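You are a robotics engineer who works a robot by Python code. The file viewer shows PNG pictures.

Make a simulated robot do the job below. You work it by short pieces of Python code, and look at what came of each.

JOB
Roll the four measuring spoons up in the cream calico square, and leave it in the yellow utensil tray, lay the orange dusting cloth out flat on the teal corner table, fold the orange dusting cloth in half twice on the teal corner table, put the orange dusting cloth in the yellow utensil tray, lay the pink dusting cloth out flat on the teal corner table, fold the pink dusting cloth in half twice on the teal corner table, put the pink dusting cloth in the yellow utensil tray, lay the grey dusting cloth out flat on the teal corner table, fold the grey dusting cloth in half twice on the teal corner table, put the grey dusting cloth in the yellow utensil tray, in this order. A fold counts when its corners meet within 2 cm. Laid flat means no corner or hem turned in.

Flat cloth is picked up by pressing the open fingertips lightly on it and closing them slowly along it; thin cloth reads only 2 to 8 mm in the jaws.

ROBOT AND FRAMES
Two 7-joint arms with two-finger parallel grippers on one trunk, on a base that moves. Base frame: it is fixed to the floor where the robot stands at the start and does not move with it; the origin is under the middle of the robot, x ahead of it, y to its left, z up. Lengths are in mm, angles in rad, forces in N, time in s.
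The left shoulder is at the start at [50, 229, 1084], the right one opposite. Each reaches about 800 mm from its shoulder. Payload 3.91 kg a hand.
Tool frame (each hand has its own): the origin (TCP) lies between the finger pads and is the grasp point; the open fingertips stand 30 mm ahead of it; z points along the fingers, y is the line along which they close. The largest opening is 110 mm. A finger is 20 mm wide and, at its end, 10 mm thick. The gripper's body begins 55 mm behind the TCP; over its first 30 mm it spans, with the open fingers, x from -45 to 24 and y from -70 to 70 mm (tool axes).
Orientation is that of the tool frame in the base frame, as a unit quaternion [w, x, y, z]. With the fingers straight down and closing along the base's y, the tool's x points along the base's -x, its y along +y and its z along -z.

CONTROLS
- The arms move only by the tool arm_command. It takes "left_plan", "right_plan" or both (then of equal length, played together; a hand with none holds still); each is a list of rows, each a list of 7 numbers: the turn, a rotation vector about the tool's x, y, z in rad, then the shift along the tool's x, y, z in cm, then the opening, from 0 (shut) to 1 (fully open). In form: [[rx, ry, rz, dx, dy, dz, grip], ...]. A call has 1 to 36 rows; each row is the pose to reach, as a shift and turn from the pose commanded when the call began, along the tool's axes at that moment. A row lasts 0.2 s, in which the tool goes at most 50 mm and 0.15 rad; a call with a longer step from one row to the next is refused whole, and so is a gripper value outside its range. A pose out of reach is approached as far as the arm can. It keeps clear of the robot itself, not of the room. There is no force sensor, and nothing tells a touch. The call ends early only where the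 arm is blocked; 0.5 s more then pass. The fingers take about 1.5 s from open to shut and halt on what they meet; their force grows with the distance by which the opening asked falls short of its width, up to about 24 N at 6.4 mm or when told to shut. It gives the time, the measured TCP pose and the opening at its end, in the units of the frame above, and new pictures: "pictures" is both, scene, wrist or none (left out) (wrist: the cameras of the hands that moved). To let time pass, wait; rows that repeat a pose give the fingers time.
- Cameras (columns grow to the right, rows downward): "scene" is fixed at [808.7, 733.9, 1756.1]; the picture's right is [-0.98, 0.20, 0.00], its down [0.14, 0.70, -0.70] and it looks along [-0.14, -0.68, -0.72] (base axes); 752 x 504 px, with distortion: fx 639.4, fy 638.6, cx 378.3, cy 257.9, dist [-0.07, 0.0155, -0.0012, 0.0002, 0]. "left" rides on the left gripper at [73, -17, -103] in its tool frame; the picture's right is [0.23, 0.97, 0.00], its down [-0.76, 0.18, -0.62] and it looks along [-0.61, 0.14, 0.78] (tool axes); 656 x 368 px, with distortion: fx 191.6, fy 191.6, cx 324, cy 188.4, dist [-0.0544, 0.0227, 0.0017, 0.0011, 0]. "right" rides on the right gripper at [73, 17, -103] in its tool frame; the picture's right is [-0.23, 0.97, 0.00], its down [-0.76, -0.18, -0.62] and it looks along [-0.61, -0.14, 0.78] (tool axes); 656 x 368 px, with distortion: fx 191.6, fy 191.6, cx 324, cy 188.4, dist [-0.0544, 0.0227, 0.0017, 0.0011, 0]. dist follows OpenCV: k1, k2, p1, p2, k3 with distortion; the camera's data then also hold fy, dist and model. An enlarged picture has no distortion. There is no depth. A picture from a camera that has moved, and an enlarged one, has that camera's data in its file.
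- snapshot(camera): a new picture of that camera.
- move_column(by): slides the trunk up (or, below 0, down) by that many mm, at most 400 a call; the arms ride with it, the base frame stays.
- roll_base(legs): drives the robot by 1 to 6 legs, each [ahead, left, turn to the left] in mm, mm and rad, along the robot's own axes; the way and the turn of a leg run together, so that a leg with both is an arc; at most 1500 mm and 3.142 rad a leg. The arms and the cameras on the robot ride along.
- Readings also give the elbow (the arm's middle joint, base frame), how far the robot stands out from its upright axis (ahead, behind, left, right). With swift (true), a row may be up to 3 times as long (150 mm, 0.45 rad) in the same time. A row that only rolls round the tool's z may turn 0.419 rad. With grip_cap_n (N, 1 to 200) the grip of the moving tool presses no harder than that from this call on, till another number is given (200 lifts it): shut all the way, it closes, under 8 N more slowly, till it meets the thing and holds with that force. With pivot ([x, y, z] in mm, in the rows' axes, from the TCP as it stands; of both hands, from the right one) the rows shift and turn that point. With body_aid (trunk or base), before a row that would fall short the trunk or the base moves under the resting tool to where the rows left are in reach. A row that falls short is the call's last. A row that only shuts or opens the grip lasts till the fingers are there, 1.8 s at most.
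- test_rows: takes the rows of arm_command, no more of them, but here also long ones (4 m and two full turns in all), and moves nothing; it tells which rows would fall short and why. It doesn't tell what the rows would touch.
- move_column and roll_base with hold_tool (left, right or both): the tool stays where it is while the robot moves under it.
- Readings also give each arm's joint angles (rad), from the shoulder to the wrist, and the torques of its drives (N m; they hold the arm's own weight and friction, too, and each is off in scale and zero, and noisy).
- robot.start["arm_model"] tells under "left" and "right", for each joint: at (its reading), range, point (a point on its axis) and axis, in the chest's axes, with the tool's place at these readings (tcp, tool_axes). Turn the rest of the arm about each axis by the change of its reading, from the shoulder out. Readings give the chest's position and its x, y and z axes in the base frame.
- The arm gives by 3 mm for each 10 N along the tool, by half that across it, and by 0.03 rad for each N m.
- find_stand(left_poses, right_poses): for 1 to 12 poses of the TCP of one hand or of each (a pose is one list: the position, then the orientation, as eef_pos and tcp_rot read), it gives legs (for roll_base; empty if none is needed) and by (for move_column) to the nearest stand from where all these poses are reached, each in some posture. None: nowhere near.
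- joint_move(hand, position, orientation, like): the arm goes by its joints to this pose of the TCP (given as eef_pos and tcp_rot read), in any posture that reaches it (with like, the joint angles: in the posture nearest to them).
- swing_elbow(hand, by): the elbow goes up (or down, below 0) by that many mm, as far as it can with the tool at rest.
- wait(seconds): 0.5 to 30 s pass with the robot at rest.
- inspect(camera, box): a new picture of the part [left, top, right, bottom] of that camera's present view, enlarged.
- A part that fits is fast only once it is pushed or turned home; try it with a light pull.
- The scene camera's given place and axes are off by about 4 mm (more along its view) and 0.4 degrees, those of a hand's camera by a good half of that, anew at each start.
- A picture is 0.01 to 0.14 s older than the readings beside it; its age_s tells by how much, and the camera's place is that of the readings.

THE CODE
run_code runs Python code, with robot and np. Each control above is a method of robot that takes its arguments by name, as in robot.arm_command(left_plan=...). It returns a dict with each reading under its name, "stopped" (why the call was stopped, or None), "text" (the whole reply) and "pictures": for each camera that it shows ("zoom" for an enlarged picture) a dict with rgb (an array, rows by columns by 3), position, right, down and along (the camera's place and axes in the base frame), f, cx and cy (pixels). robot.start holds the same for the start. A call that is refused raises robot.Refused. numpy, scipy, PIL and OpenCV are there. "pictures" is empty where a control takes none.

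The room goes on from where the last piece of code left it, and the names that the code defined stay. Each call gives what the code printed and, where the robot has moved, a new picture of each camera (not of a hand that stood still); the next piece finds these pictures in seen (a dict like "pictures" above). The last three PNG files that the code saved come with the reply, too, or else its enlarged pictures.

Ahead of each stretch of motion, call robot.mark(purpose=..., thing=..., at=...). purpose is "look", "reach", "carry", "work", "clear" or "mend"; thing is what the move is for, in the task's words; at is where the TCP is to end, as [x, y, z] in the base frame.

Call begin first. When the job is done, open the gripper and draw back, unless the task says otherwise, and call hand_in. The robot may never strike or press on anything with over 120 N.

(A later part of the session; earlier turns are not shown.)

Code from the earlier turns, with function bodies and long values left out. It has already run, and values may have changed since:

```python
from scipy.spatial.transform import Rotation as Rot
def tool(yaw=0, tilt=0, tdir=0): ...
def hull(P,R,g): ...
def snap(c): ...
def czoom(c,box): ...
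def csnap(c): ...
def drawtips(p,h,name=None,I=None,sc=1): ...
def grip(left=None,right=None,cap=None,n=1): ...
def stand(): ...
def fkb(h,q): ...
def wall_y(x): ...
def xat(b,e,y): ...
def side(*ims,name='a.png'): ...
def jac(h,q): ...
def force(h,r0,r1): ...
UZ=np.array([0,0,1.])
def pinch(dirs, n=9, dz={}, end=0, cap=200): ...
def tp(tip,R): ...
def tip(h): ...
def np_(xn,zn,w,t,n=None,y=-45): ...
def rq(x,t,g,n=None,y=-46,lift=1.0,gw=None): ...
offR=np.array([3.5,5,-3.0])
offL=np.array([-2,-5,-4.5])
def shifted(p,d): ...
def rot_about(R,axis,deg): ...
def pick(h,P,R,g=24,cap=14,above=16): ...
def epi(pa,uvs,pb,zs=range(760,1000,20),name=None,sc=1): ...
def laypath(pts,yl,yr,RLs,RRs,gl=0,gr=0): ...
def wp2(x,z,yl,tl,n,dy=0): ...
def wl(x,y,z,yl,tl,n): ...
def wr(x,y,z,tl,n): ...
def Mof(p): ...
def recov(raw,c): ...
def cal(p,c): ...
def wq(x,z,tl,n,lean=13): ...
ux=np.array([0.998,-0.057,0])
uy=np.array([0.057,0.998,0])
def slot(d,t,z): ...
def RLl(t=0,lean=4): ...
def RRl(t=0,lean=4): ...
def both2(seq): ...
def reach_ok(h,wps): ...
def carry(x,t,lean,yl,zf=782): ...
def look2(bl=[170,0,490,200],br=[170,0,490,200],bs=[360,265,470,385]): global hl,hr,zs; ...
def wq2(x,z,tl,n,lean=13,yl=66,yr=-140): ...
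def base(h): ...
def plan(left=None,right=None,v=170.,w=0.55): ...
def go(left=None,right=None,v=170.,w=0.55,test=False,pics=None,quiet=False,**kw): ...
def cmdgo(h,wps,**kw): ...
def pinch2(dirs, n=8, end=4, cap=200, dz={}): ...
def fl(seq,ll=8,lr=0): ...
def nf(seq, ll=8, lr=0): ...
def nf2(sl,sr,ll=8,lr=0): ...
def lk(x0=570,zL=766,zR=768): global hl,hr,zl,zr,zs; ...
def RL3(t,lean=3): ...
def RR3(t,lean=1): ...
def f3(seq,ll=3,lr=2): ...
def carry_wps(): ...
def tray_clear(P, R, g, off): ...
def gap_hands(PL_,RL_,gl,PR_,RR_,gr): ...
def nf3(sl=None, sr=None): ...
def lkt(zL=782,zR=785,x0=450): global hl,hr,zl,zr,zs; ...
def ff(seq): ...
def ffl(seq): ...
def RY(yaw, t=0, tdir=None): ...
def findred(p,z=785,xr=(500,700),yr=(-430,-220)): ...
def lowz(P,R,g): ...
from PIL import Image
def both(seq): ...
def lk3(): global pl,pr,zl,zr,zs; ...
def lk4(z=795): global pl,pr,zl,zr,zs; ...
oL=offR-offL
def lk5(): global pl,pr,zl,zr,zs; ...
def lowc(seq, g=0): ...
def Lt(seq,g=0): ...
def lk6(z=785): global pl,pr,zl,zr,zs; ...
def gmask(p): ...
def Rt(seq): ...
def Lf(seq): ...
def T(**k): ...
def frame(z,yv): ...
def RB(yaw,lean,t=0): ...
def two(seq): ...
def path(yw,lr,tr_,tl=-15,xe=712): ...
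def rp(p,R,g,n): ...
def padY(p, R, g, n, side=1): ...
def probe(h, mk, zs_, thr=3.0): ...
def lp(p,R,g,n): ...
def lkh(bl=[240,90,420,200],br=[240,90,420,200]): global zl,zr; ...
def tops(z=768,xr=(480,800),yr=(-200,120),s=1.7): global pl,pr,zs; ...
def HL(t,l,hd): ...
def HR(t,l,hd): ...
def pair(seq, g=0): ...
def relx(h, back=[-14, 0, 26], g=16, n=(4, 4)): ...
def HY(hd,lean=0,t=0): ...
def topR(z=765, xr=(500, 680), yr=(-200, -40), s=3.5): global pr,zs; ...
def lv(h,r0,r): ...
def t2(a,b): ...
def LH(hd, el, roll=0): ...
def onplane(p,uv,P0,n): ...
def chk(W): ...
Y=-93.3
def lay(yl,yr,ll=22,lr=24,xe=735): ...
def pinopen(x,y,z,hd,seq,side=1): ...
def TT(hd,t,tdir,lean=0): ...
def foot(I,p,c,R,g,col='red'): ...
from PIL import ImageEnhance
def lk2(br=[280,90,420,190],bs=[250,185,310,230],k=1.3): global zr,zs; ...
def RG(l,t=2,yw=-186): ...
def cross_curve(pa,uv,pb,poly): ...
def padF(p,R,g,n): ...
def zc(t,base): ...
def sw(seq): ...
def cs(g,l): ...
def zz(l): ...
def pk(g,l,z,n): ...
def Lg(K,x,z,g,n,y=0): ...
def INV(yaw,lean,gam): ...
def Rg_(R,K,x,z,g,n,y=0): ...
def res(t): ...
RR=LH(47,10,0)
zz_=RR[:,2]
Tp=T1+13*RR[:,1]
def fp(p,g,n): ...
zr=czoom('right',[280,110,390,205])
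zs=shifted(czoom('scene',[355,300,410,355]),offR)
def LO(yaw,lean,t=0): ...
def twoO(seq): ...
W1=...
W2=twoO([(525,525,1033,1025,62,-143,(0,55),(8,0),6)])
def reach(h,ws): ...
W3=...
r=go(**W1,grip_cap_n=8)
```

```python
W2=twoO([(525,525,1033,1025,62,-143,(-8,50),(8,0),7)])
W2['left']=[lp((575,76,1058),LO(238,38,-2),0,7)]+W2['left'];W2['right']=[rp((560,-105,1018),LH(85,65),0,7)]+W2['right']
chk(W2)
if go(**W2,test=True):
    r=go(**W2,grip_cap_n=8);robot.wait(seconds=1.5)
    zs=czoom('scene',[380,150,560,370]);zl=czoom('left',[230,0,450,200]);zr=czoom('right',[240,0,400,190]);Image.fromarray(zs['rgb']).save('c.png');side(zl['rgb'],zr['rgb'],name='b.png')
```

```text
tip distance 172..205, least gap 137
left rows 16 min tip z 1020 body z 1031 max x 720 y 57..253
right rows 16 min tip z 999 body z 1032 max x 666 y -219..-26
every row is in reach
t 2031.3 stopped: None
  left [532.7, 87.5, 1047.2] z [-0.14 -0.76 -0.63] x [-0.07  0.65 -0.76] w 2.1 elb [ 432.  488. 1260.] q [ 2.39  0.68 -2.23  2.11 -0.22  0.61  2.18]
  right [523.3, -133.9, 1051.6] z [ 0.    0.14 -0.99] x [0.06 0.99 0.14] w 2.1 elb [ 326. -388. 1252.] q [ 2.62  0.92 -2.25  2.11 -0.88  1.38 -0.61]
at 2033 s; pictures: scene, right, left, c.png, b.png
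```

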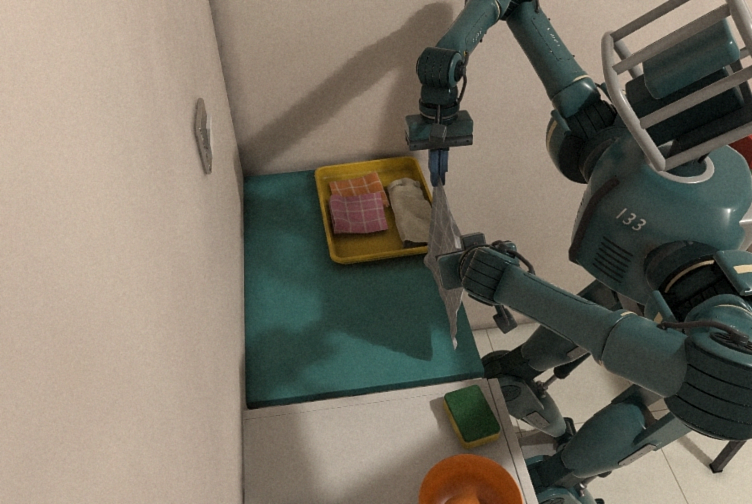

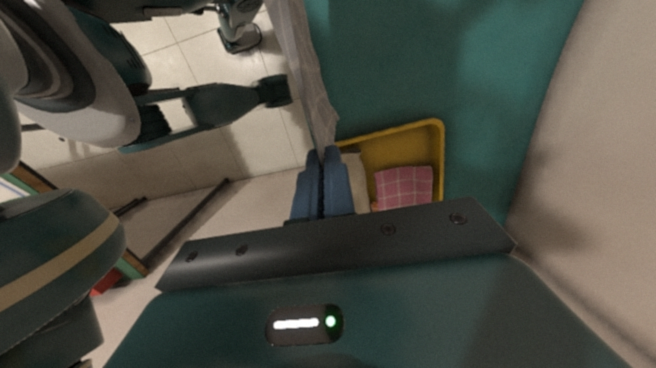

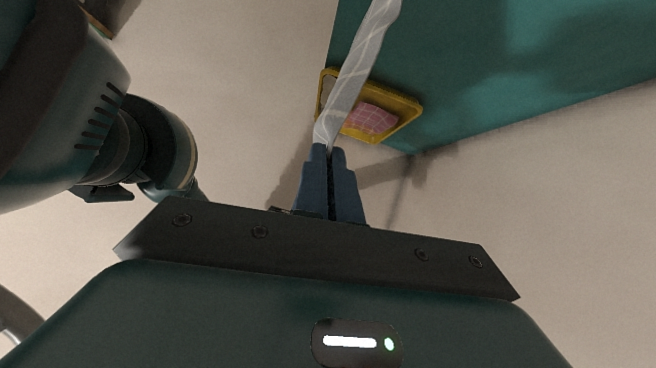

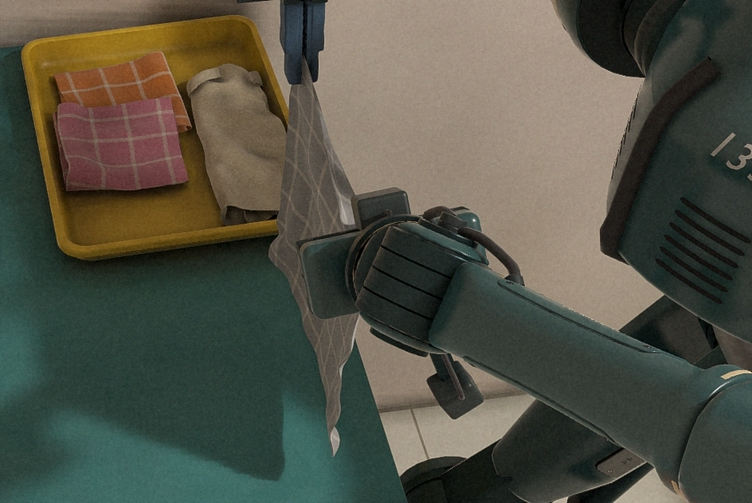

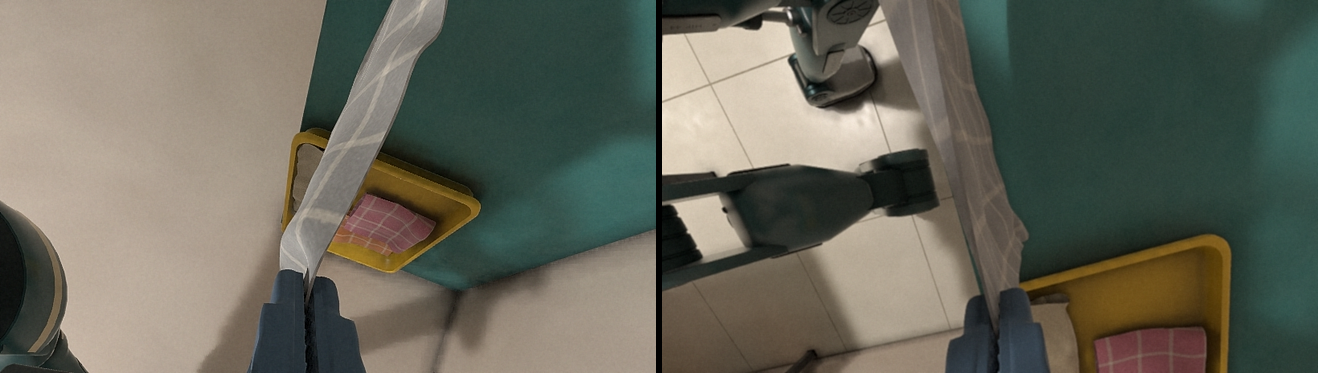

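```python
robot.mark(purpose='work',thing='lay the grey dusting cloth out flat',at=[745,-152,808])
yl,yr=64,-145
W3=twoO([(442,448,1020,1015,yl,yr,(-13,46),(8,0),6),(436,442,1010,1005,yl,yr,(-13,46),(8,0),2),(436,442,947,942,yl,yr,(-13,46),(8,0),5),(512,512,877,872,yl,yr,(-12,44),(8,-4),6),(570,570,840,835,yl,yr,(-12,40),(8,-8),5)])
chk(W3);tr,n=plan(W3['left'],W3['right'])
hb=np.vstack([hull(*a)[1] for a in tr['left']]);m=(hb[:,0]>480)&(hb[:,1]>150);print('lowest over counter',hb[m][np.argmin(hb[m][:,2])].round())
if go(**W3,test=True):
    r=go(**W3,grip_cap_n=8)
    zs=czoom('scene',[380,230,520,400]);Image.fromarray(zs['rgb']).save('c.png')
```

```text
tip distance 206..209, least gap 156
lowest over counter [629. 210. 861.]
left rows 24 min tip z 827 body z 861 max x 678 y 55..251
right rows 24 min tip z 829 body z 899 max x 659 y -207..-52
every row is in reach
t 2038.7 stopped: None
  left [578.7, 82.4, 858.1] z [-0.19 -0.63 -0.75] x [-0.09  0.77 -0.63] w 2.1 elb [ 518.  421. 1183.] q [ 1.97  0.44 -2.37  1.86 -0.35  0.49  2.02]
  right [571.8, -138.4, 861.1] z [-0.13  0.15 -0.98] x [0.08 0.99 0.14] w 2.1 elb [ 414. -385. 1145.] q [ 1.92  0.9  -2.13  1.96 -1.26  1.19 -0.63]
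at 2039 s; pictures: scene, right, left, c.png
```

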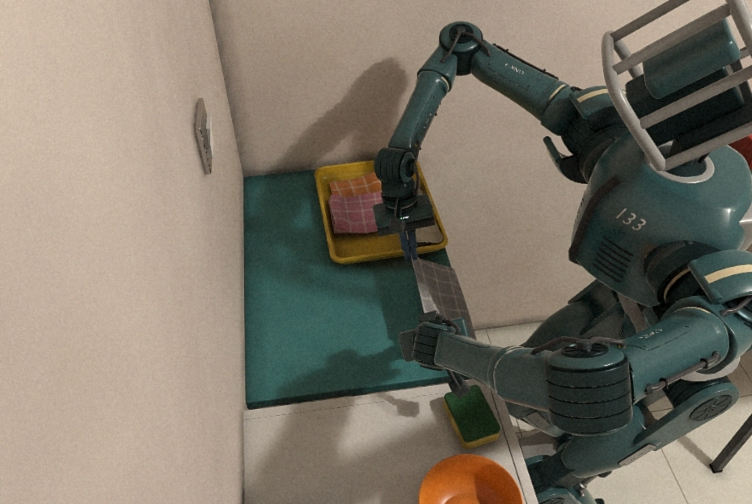

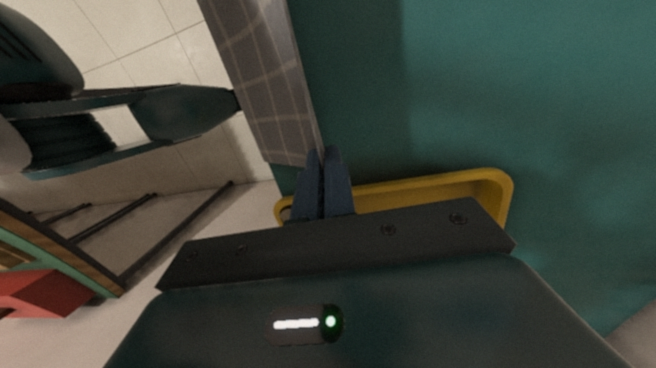

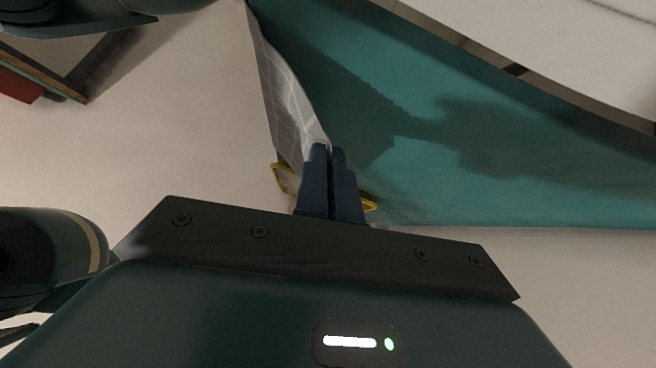

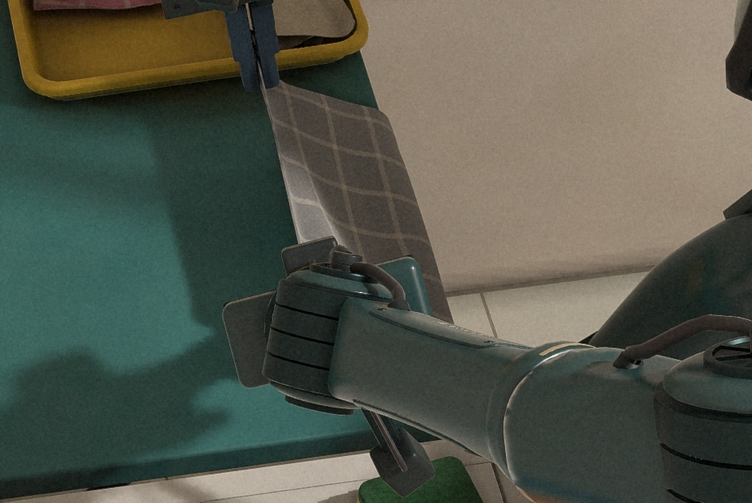

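```python
import inspect as _ins, linecache
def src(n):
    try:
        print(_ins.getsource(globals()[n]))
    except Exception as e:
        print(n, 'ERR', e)
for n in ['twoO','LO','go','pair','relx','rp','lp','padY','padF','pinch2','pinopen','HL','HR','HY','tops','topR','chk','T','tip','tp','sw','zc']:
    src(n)
```

```text
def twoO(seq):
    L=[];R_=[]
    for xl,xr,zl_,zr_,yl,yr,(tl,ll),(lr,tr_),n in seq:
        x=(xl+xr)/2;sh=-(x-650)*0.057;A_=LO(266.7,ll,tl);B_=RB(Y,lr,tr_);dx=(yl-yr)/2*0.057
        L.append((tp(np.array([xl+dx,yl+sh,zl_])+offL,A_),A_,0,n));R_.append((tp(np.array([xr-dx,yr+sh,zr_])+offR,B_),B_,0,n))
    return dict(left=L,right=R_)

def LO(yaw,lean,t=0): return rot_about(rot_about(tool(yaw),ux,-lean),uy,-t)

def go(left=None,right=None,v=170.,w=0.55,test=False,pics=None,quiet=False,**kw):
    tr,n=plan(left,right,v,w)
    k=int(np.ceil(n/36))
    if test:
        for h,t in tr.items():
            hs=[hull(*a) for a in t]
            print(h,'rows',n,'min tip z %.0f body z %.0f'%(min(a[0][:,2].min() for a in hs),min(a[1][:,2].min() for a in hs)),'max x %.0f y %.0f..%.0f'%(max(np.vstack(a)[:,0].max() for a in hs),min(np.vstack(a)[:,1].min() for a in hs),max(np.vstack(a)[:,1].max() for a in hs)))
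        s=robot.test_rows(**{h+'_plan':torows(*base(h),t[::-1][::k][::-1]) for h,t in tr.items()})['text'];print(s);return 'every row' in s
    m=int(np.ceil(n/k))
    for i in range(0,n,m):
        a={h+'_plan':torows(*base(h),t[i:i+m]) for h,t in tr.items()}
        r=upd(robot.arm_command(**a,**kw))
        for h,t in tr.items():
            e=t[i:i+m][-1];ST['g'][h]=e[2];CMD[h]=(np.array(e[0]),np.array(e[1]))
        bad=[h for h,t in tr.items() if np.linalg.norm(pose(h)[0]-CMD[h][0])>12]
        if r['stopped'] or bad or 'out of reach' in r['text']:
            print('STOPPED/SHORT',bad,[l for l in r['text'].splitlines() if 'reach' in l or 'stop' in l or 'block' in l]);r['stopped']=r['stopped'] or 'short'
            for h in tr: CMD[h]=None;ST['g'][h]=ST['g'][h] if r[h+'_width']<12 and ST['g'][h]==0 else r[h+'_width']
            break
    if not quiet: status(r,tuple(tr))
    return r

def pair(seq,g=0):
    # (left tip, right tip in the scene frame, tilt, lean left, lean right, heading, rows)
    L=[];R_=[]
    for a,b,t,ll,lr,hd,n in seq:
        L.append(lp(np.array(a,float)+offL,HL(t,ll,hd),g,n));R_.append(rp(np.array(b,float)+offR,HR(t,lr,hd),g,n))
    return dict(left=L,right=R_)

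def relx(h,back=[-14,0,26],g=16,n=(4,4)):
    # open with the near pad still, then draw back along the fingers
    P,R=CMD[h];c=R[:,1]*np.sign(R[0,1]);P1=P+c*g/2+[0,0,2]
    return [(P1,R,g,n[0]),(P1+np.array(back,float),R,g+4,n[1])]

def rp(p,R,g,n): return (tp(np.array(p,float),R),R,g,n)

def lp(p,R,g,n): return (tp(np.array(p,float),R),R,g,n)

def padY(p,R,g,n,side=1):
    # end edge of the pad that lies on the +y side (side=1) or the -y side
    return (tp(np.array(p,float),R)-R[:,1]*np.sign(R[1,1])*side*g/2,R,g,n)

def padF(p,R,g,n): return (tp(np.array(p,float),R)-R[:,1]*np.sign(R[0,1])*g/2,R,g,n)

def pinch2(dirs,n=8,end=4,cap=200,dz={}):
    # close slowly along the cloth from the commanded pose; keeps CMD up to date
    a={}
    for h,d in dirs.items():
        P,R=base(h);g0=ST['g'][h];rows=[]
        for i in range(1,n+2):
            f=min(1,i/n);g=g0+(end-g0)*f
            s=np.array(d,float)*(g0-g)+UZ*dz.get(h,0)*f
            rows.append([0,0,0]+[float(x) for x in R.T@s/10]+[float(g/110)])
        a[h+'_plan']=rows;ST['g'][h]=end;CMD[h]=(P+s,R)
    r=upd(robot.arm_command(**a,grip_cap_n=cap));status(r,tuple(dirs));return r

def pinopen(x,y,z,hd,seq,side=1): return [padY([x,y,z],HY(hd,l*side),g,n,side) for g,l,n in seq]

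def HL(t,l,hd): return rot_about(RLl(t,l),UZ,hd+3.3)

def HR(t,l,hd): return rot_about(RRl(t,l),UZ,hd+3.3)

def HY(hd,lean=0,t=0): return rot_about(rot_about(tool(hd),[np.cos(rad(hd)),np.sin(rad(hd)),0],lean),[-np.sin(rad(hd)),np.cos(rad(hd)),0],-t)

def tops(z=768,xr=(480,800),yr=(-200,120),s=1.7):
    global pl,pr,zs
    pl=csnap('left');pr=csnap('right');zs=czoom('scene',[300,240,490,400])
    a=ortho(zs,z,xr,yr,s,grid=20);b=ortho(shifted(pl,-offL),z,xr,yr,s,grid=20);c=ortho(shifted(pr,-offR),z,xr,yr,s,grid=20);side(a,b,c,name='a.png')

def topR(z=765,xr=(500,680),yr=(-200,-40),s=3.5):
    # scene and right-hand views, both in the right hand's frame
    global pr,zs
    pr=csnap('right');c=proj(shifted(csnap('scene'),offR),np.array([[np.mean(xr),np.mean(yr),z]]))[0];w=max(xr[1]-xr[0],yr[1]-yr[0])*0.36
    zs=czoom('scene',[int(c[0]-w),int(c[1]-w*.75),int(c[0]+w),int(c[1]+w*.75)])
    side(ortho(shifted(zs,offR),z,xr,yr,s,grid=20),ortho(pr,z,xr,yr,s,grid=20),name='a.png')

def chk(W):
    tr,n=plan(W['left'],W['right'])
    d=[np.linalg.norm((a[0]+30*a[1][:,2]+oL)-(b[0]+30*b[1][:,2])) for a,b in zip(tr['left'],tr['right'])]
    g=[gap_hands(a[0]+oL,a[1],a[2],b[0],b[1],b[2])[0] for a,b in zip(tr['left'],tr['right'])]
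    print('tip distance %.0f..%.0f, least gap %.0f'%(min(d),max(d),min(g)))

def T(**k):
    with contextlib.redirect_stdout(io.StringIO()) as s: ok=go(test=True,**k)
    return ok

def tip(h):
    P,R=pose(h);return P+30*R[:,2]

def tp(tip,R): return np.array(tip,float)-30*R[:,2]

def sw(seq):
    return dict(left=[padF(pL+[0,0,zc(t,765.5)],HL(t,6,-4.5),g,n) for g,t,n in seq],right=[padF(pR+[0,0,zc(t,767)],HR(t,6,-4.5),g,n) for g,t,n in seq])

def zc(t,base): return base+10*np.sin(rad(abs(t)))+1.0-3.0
at 2039 s; pictures: none, as the robot has not moved
```

```python
W=twoO([(650,650,810,806,64,-145,(-12,32),(8,-11),6),(738,738,785,781,64,-145,(-8,29),(9,-12),7)])
go(test=True,**W);chk(W)
print(tip('left')-offL,tip('right')-offR)
zs=czoom('scene',[300,200,520,400]);pl=csnap('left');pr=csnap('right')
from PIL import Image
Image.fromarray(zs['rgb']).save('z.png');Image.fromarray(pl['rgb']).save('l.png');Image.fromarray(pr['rgb']).save('r.png')
```

```text
left rows 13 min tip z 774 body z 833 max x 836 y 45..237
right rows 13 min tip z 774 body z 839 max x 837 y -220..-61
every row is in reach
tip distance 209..209, least gap 140
[574.87088946  68.37361898 840.14964821] [ 564.39886493 -138.87316589  834.7012089 ]
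at 2040 s; pictures: scene, z.png, l.png, r.png
```

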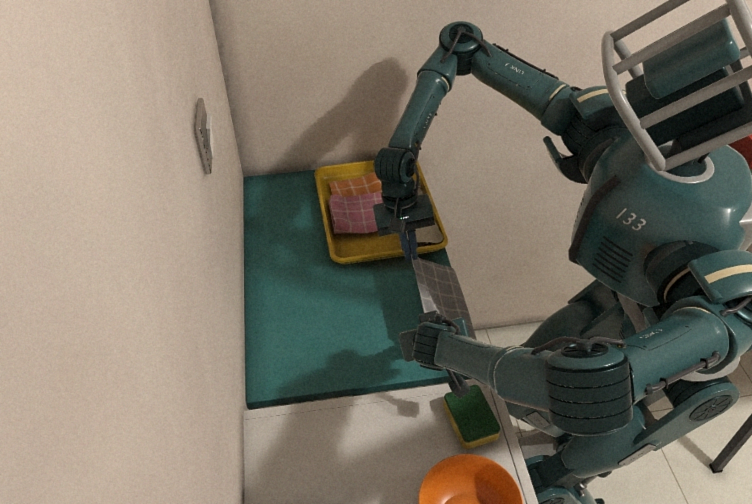

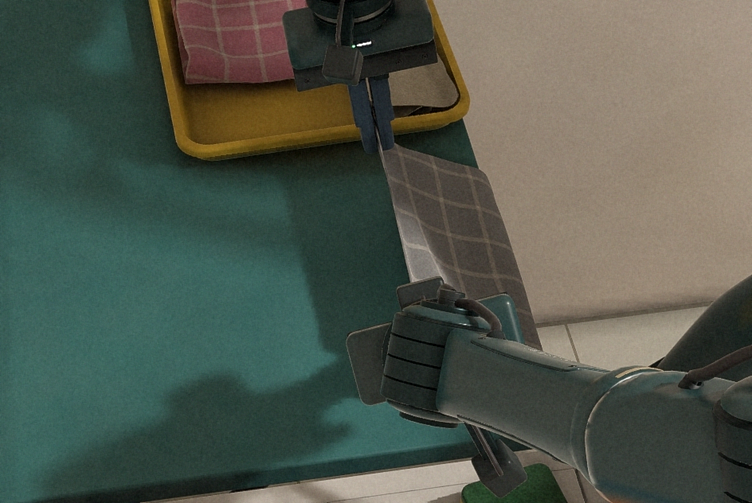

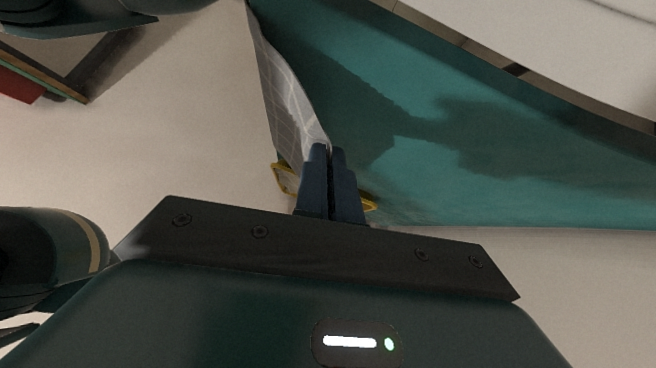

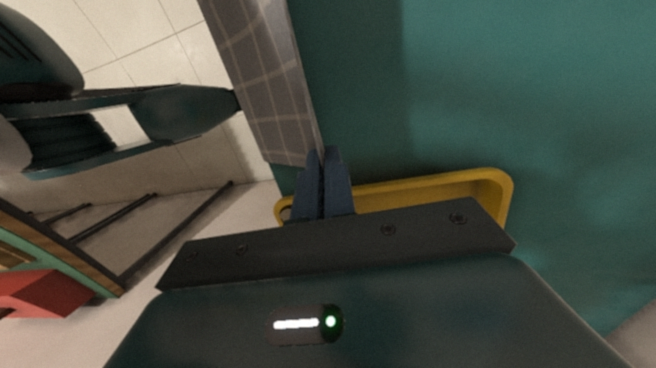

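```python
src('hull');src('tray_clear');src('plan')
tr,n=plan(W['left'],W['right'])
for a,b in zip(tr['left'],tr['right']):
    hs=np.vstack(hull(*a))-offL
    m=(hs[:,1]>150);sp=m&(hs[:,0]<585)
    print('over counter min z %.0f'%(hs[m,2].min() if m.any() else 9999),'near sponge %.0f'%(hs[sp,2].min() if sp.any() else 9999),'tray',tray_clear(b[0],b[1],b[2],offR+[-15,0,0]))
```

```text
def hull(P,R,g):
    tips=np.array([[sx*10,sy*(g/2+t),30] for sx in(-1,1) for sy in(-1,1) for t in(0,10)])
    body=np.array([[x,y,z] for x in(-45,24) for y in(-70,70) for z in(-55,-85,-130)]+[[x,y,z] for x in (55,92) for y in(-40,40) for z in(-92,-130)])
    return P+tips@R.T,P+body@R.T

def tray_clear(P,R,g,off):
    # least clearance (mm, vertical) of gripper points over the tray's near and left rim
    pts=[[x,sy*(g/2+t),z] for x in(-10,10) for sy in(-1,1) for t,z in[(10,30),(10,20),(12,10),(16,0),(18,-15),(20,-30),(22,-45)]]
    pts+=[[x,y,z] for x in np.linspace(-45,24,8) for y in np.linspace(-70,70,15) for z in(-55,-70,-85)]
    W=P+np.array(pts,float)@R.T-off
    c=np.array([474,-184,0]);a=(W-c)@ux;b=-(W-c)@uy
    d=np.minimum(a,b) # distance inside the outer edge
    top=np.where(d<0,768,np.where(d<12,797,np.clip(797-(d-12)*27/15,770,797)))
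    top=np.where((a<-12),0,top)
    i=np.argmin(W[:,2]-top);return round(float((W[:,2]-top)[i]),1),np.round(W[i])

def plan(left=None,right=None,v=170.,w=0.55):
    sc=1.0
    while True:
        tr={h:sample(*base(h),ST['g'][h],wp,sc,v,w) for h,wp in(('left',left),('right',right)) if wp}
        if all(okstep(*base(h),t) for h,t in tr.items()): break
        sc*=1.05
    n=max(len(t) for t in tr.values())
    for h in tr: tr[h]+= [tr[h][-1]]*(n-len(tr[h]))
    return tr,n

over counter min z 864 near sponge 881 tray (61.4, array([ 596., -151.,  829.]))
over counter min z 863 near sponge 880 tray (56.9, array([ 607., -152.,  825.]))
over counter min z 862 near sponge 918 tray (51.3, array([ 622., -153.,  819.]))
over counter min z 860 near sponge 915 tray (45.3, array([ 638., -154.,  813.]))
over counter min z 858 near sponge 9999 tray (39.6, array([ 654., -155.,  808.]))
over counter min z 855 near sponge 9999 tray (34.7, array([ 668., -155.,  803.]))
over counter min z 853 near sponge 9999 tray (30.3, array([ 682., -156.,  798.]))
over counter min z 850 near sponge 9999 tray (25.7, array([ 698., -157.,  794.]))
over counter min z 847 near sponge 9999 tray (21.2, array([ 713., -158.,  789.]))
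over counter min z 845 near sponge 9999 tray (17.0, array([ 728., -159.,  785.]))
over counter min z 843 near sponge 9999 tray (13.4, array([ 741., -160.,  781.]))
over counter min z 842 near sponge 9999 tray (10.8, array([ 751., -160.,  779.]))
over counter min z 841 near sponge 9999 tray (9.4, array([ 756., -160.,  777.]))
at 2040 s; pictures: none, as the robot has not moved
```

```python
robot.mark(purpose='mend',thing='grey dusting cloth',at=[738,-40,805])
r=go(**W)
tops(768,(460,800),(-200,130),1.8)
```

```text
t 2042.8 stopped: None
  left [745.7, 67.4, 805.6] z [-0.16 -0.48 -0.86] x [-0.02  0.88 -0.48] w 2.1 elb [ 555.  324. 1088.] q [ 1.62  0.13 -2.18  0.92 -0.55  1.    1.97]
  right [741.2, -148.5, 806.3] z [-0.2   0.17 -0.97] x [0.09 0.98 0.15] w 2.1 elb [ 509. -273. 1084.] q [ 1.6   0.44 -2.02  0.93 -1.04  1.36 -1.17]
at 2043 s; pictures: scene, right, left, a.png
```

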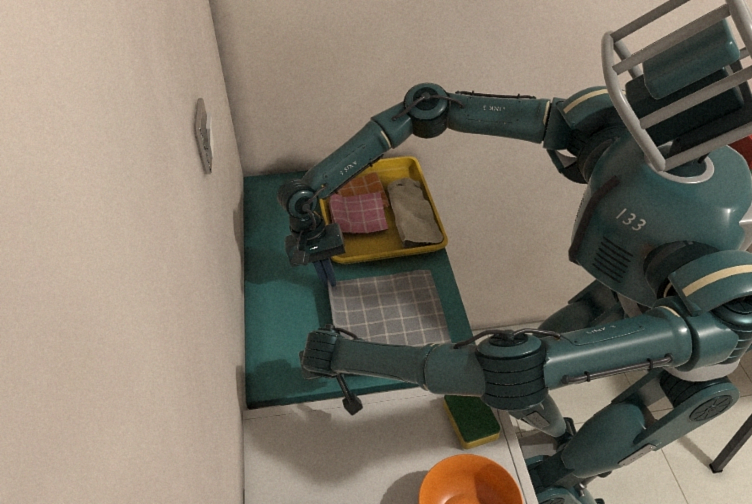

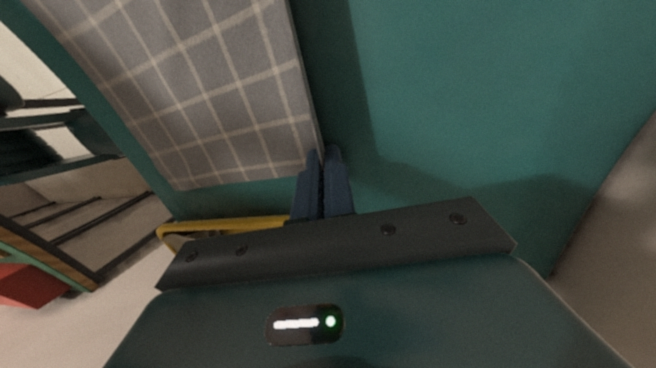

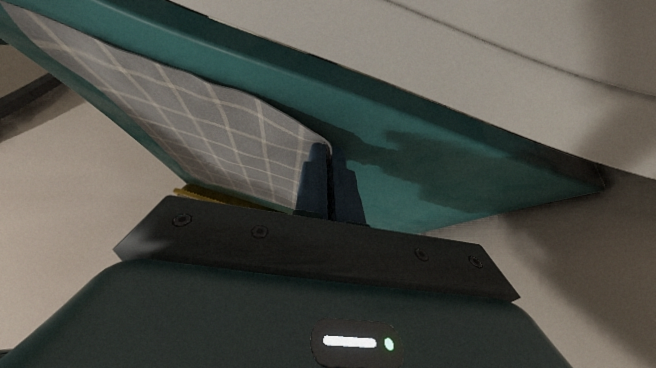

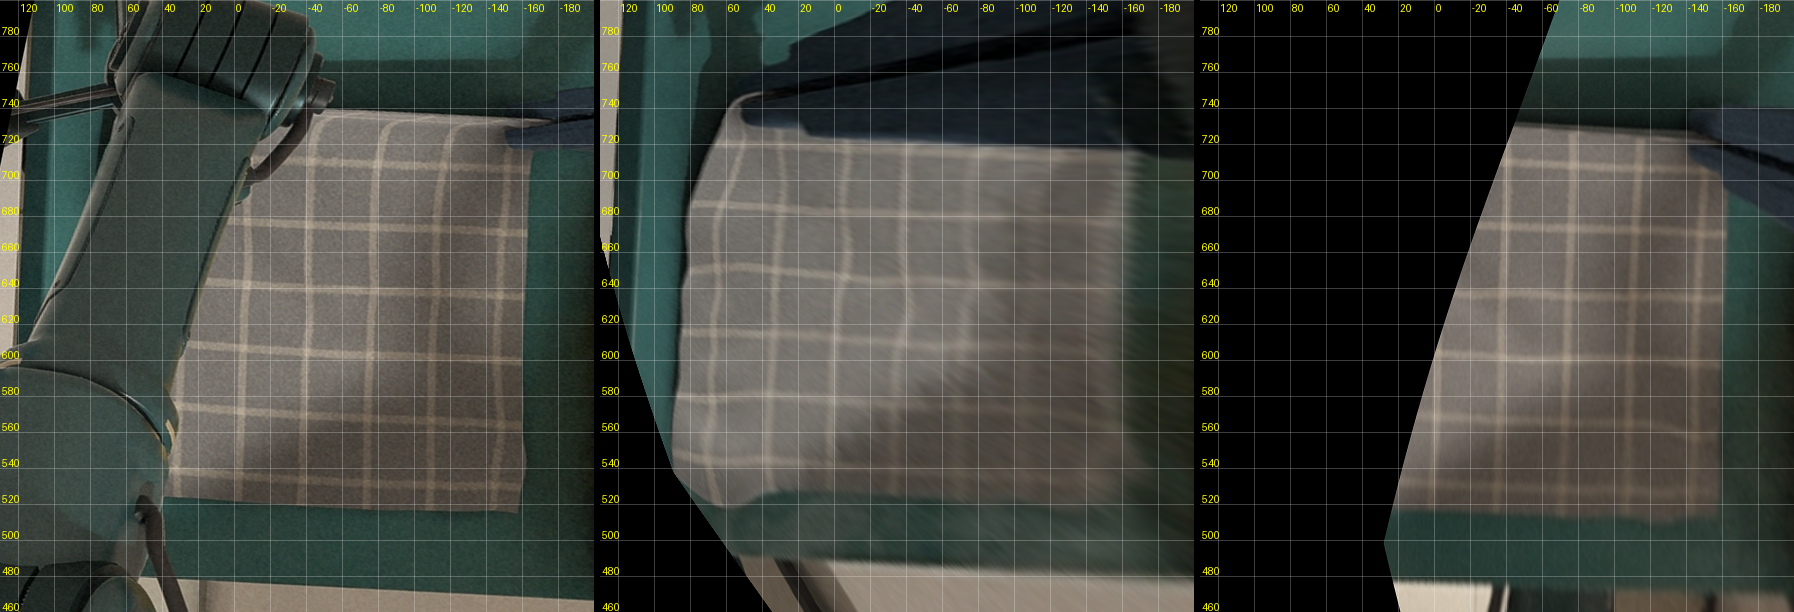

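```python
z1=czoom('left',[0,0,160,110]);Image.fromarray(z1['rgb']).save('z1.png')
z2=czoom('left',[130,40,370,220]);Image.fromarray(z2['rgb']).save('z2.png')
z3=czoom('right',[140,100,340,230]);Image.fromarray(z3['rgb']).save('z3.png')
```

```text
at 2043 s; pictures: z1.png, z2.png, z3.png
```

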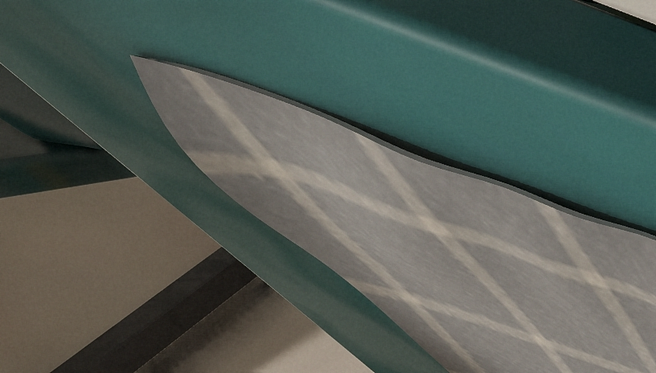

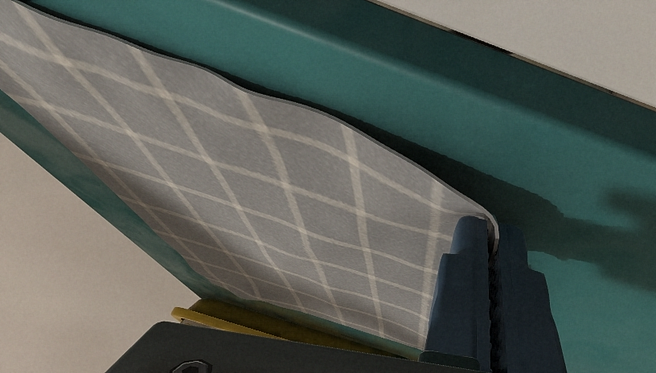

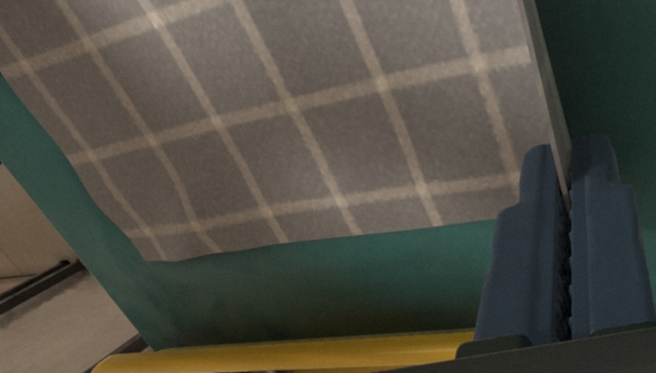

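```python
ks=[k for k in linecache.cache if k.startswith('<')]
print(len(ks),ks[-5:])
import re
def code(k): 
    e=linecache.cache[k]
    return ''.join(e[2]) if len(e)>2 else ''
hits=[k for k in ks if 'grey' in code(k) and 'robot.mark' in code(k)]
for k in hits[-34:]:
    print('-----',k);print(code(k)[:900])
```

```text
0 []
at 2043 s; pictures: none, as the robot has not moved
```

```python
ids=sorted(int(k[4:]) for k in linecache.cache if re.fullmatch(r'code\d+',k))
print(ids[0],ids[-1])
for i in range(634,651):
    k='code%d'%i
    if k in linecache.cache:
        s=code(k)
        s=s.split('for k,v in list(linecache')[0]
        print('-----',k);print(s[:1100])
```

```text
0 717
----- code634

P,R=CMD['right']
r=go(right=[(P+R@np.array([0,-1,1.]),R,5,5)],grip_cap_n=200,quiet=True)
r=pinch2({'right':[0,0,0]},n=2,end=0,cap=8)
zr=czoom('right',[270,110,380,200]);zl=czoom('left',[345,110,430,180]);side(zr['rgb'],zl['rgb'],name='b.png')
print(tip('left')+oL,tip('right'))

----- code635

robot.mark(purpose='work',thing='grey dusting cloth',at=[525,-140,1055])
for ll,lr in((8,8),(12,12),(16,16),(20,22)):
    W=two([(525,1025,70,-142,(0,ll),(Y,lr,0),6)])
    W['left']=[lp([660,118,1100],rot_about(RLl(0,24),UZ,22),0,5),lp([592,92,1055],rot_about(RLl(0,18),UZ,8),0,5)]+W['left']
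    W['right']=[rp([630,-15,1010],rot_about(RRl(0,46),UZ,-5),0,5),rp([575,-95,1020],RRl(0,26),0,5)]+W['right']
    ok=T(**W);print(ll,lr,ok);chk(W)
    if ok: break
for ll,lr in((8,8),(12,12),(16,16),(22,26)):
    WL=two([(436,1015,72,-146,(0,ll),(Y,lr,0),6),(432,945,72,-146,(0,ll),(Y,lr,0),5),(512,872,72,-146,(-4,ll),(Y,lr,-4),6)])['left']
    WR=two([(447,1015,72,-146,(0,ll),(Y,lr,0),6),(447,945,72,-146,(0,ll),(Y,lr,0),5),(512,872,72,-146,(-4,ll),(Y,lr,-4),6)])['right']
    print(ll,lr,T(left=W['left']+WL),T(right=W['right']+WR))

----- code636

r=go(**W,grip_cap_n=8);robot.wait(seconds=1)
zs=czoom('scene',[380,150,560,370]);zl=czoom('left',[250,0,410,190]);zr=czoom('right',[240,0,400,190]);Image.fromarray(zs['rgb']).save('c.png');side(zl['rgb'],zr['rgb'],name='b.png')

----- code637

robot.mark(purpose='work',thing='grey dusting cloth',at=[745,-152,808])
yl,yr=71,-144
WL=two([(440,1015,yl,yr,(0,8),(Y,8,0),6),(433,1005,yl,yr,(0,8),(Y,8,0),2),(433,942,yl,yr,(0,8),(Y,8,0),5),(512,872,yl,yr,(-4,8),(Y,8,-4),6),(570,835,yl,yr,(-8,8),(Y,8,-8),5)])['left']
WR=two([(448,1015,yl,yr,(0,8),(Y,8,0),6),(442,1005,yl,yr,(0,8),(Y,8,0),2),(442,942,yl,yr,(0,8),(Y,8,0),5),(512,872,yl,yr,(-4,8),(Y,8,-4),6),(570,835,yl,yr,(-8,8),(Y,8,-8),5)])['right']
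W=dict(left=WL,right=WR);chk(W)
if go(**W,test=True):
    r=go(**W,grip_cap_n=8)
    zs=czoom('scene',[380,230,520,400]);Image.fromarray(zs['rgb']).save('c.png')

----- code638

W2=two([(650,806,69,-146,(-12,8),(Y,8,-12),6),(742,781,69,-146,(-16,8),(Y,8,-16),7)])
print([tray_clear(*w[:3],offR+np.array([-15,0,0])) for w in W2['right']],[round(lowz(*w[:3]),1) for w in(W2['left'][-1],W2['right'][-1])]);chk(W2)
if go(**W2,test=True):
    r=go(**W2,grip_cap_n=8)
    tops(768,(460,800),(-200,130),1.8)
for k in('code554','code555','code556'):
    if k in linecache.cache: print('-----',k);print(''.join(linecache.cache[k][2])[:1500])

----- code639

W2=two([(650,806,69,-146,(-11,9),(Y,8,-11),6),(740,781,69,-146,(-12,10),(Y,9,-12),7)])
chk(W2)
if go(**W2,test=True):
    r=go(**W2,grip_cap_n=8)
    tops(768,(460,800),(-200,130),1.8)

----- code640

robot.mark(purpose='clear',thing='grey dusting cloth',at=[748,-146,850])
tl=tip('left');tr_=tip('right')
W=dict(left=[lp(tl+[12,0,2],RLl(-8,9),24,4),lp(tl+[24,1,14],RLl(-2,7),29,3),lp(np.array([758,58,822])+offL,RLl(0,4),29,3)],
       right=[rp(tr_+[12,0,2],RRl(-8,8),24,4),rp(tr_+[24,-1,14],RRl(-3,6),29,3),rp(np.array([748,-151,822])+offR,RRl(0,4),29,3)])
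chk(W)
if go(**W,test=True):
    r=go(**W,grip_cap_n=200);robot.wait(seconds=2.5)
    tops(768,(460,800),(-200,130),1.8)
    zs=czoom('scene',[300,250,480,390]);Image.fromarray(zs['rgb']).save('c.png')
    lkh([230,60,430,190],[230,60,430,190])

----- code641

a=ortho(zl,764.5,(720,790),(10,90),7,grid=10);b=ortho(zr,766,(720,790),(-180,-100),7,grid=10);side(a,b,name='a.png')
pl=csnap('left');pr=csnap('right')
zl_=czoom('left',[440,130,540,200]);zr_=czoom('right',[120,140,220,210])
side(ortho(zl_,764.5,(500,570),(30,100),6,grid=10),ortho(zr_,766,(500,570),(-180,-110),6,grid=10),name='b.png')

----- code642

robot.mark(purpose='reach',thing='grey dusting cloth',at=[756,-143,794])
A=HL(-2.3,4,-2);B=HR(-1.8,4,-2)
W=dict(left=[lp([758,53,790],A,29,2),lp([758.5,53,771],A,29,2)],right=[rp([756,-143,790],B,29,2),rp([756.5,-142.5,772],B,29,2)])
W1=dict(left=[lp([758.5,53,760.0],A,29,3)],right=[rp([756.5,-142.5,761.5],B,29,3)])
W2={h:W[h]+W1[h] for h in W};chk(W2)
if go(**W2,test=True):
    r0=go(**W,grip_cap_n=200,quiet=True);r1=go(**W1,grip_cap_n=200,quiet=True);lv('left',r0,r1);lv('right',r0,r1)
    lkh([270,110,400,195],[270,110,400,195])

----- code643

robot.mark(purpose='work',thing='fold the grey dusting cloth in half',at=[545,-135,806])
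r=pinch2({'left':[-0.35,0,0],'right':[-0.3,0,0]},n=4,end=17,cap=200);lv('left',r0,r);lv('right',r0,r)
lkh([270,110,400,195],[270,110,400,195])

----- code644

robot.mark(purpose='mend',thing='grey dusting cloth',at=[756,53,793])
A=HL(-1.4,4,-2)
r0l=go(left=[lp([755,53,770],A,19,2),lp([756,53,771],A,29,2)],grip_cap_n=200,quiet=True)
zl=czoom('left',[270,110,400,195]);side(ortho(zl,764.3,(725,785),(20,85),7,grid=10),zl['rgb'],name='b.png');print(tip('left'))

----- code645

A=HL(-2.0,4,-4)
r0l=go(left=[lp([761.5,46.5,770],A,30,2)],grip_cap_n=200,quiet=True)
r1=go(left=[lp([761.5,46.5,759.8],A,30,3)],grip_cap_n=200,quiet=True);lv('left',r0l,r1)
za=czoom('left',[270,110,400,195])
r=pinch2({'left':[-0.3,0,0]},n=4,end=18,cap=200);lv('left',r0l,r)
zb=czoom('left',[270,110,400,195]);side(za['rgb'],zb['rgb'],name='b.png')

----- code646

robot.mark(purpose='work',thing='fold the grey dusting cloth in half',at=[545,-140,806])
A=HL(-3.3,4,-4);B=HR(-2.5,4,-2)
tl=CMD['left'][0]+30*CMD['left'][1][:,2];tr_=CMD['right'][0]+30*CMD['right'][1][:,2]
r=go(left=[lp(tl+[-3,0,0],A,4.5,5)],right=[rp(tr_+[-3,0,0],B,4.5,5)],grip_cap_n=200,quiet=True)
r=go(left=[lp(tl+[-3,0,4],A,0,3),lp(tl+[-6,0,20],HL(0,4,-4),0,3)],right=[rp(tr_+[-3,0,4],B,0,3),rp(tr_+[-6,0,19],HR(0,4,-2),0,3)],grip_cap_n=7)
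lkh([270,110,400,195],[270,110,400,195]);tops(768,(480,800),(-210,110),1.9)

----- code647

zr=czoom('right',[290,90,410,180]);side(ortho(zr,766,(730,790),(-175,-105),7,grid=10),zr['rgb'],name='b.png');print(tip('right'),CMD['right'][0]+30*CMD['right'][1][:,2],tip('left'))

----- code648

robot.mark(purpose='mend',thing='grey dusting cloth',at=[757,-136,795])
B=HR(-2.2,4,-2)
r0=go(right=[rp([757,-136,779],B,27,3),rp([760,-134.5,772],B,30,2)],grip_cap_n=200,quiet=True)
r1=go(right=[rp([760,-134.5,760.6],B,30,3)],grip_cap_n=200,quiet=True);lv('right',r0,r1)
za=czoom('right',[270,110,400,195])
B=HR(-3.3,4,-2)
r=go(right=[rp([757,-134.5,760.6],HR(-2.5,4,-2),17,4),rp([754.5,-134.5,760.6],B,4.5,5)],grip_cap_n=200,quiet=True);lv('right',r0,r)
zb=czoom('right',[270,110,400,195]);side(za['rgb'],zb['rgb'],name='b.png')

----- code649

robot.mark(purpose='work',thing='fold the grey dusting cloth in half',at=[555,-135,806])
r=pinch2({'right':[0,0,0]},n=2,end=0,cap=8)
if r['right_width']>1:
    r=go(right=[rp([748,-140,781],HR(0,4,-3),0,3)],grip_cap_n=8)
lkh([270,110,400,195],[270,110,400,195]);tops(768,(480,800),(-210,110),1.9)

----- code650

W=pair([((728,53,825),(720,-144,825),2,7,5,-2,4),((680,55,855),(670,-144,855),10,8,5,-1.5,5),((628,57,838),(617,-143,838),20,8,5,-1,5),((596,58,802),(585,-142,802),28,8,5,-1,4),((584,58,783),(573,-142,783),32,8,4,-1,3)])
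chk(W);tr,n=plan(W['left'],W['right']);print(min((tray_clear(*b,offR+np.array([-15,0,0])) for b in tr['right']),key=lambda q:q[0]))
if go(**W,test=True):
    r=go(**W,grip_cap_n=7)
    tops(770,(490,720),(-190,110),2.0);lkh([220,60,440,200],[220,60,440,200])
at 2043 s; pictures: none, as the robot has not moved
```

```python
def HLo(t,l,hd): return rot_about(LO(266.7,l,t),UZ,hd+3.3)
def pairO(seq,g=0):
    L=[];R_=[]
    for a,b,t,ll,lr,hd,n in seq:
        L.append(lp(np.array(a,float)+offL,HLo(t,ll,hd),g,n));R_.append(rp(np.array(b,float)+offR,HR(t,lr,hd),g,n))
    return dict(left=L,right=R_)
print(np.round(HLo(20,0,-3.3)[:,2],2),np.round(HL(20,0,-3.3)[:,2],2),np.round(HLo(0,8,-3.3)[:,2],2),np.round(HL(0,8,-3.3)[:,2],2))
tl=tip('left');tr_=tip('right')
Wr=dict(left=[lp(tl+[12,0,0],HLo(-6,27,-3.3),24,4),lp(tl+[28,1,6],HLo(-2,20,-3.3),29,3),lp(np.array([762,60,822])+offL,HLo(0,4,-3.3),30,4)],
       right=[rp(tr_+[12,0,2],RRl(-8,8),24,4),rp(tr_+[25,-1,12],RRl(-3,6),29,3),rp(np.array([750,-148,822])+offR,RRl(0,2),30,4)])
go(**Wr,test=True);chk(Wr)
for ll in (0,4):
    Wf=pairO([((762,56,765),(750,-145,765),-2,ll,2,-3,3),((728,56,825),(720,-144,825),2,ll,2,-3,4),((680,57,855),(670,-144,855),10,ll,2,-3,5),((628,58,838),(617,-143,838),20,ll,2,-3,5),((590,60,802),(579,-142,802),28,ll,2,-3,4),((570,60,783),(559,-142,783),32,ll,2,-3,3)])
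    Wt={h:Wr[h]+Wf[h] for h in Wr}
    go(**Wt,test=True);chk(Wt)
print(robot.start['arm_model']['left'][-1] if isinstance(robot.start['arm_model']['left'],list) else robot.start['arm_model']['left'].keys())
```

```text
[ 0.34 -0.02 -0.94] [ 0.34 -0.02 -0.94] [-0.01 -0.14 -0.99] [-0.01 -0.14 -0.99]
left rows 11 min tip z 773 body z 833 max x 848 y 12..213
right rows 11 min tip z 774 body z 840 max x 840 y -219..-53
every row is in reach
tip distance 207..209, least gap 81
left rows 35 min tip z 760 body z 813 max x 848 y 2..213
right rows 35 min tip z 761 body z 814 max x 840 y -219..-44
every row is in reach
tip distance 200..210, least gap 65
left rows 35 min tip z 759 body z 812 max x 848 y 8..213
right rows 35 min tip z 761 body z 814 max x 840 y -219..-44
every row is in reach
tip distance 200..210, least gap 73
dict_keys(['at', 'range', 'point', 'axis', 'slides', 'tcp', 'tool_axes'])
at 2043 s; pictures: scene
```

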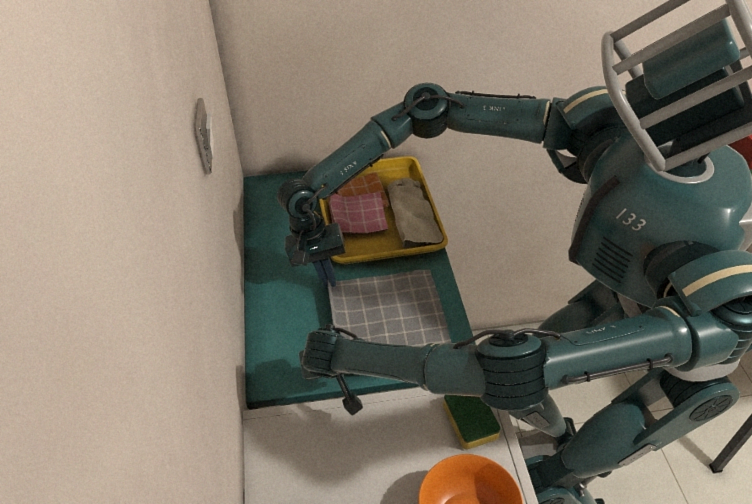

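```python
robot.mark(purpose='clear',thing='grey dusting cloth',at=[752,-143,850])
r=go(**Wr,grip_cap_n=200);robot.wait(seconds=2.5)
tops(768,(460,800),(-200,130),1.8)
lkh([230,60,430,190],[230,60,430,190])
```

```text
t 2045.7 stopped: None
  left [759.3, 56.8, 846.7] z [-0.01 -0.07 -1.  ] x [ 0.06  1.   -0.07] w 29.9 elb [ 548.  261. 1128.] q [ 1.75 -0.07 -2.23  0.84 -0.9   1.18  2.27]
  right [753.7, -143.4, 848.6] z [ 0.    0.03 -1.  ] x [0.06 1.   0.03] w 29.4 elb [ 500. -285. 1128.] q [ 1.75  0.48 -2.09  1.17 -1.21  1.23 -0.97]
at 2048 s; pictures: scene, right, left, a.png, b.png
```

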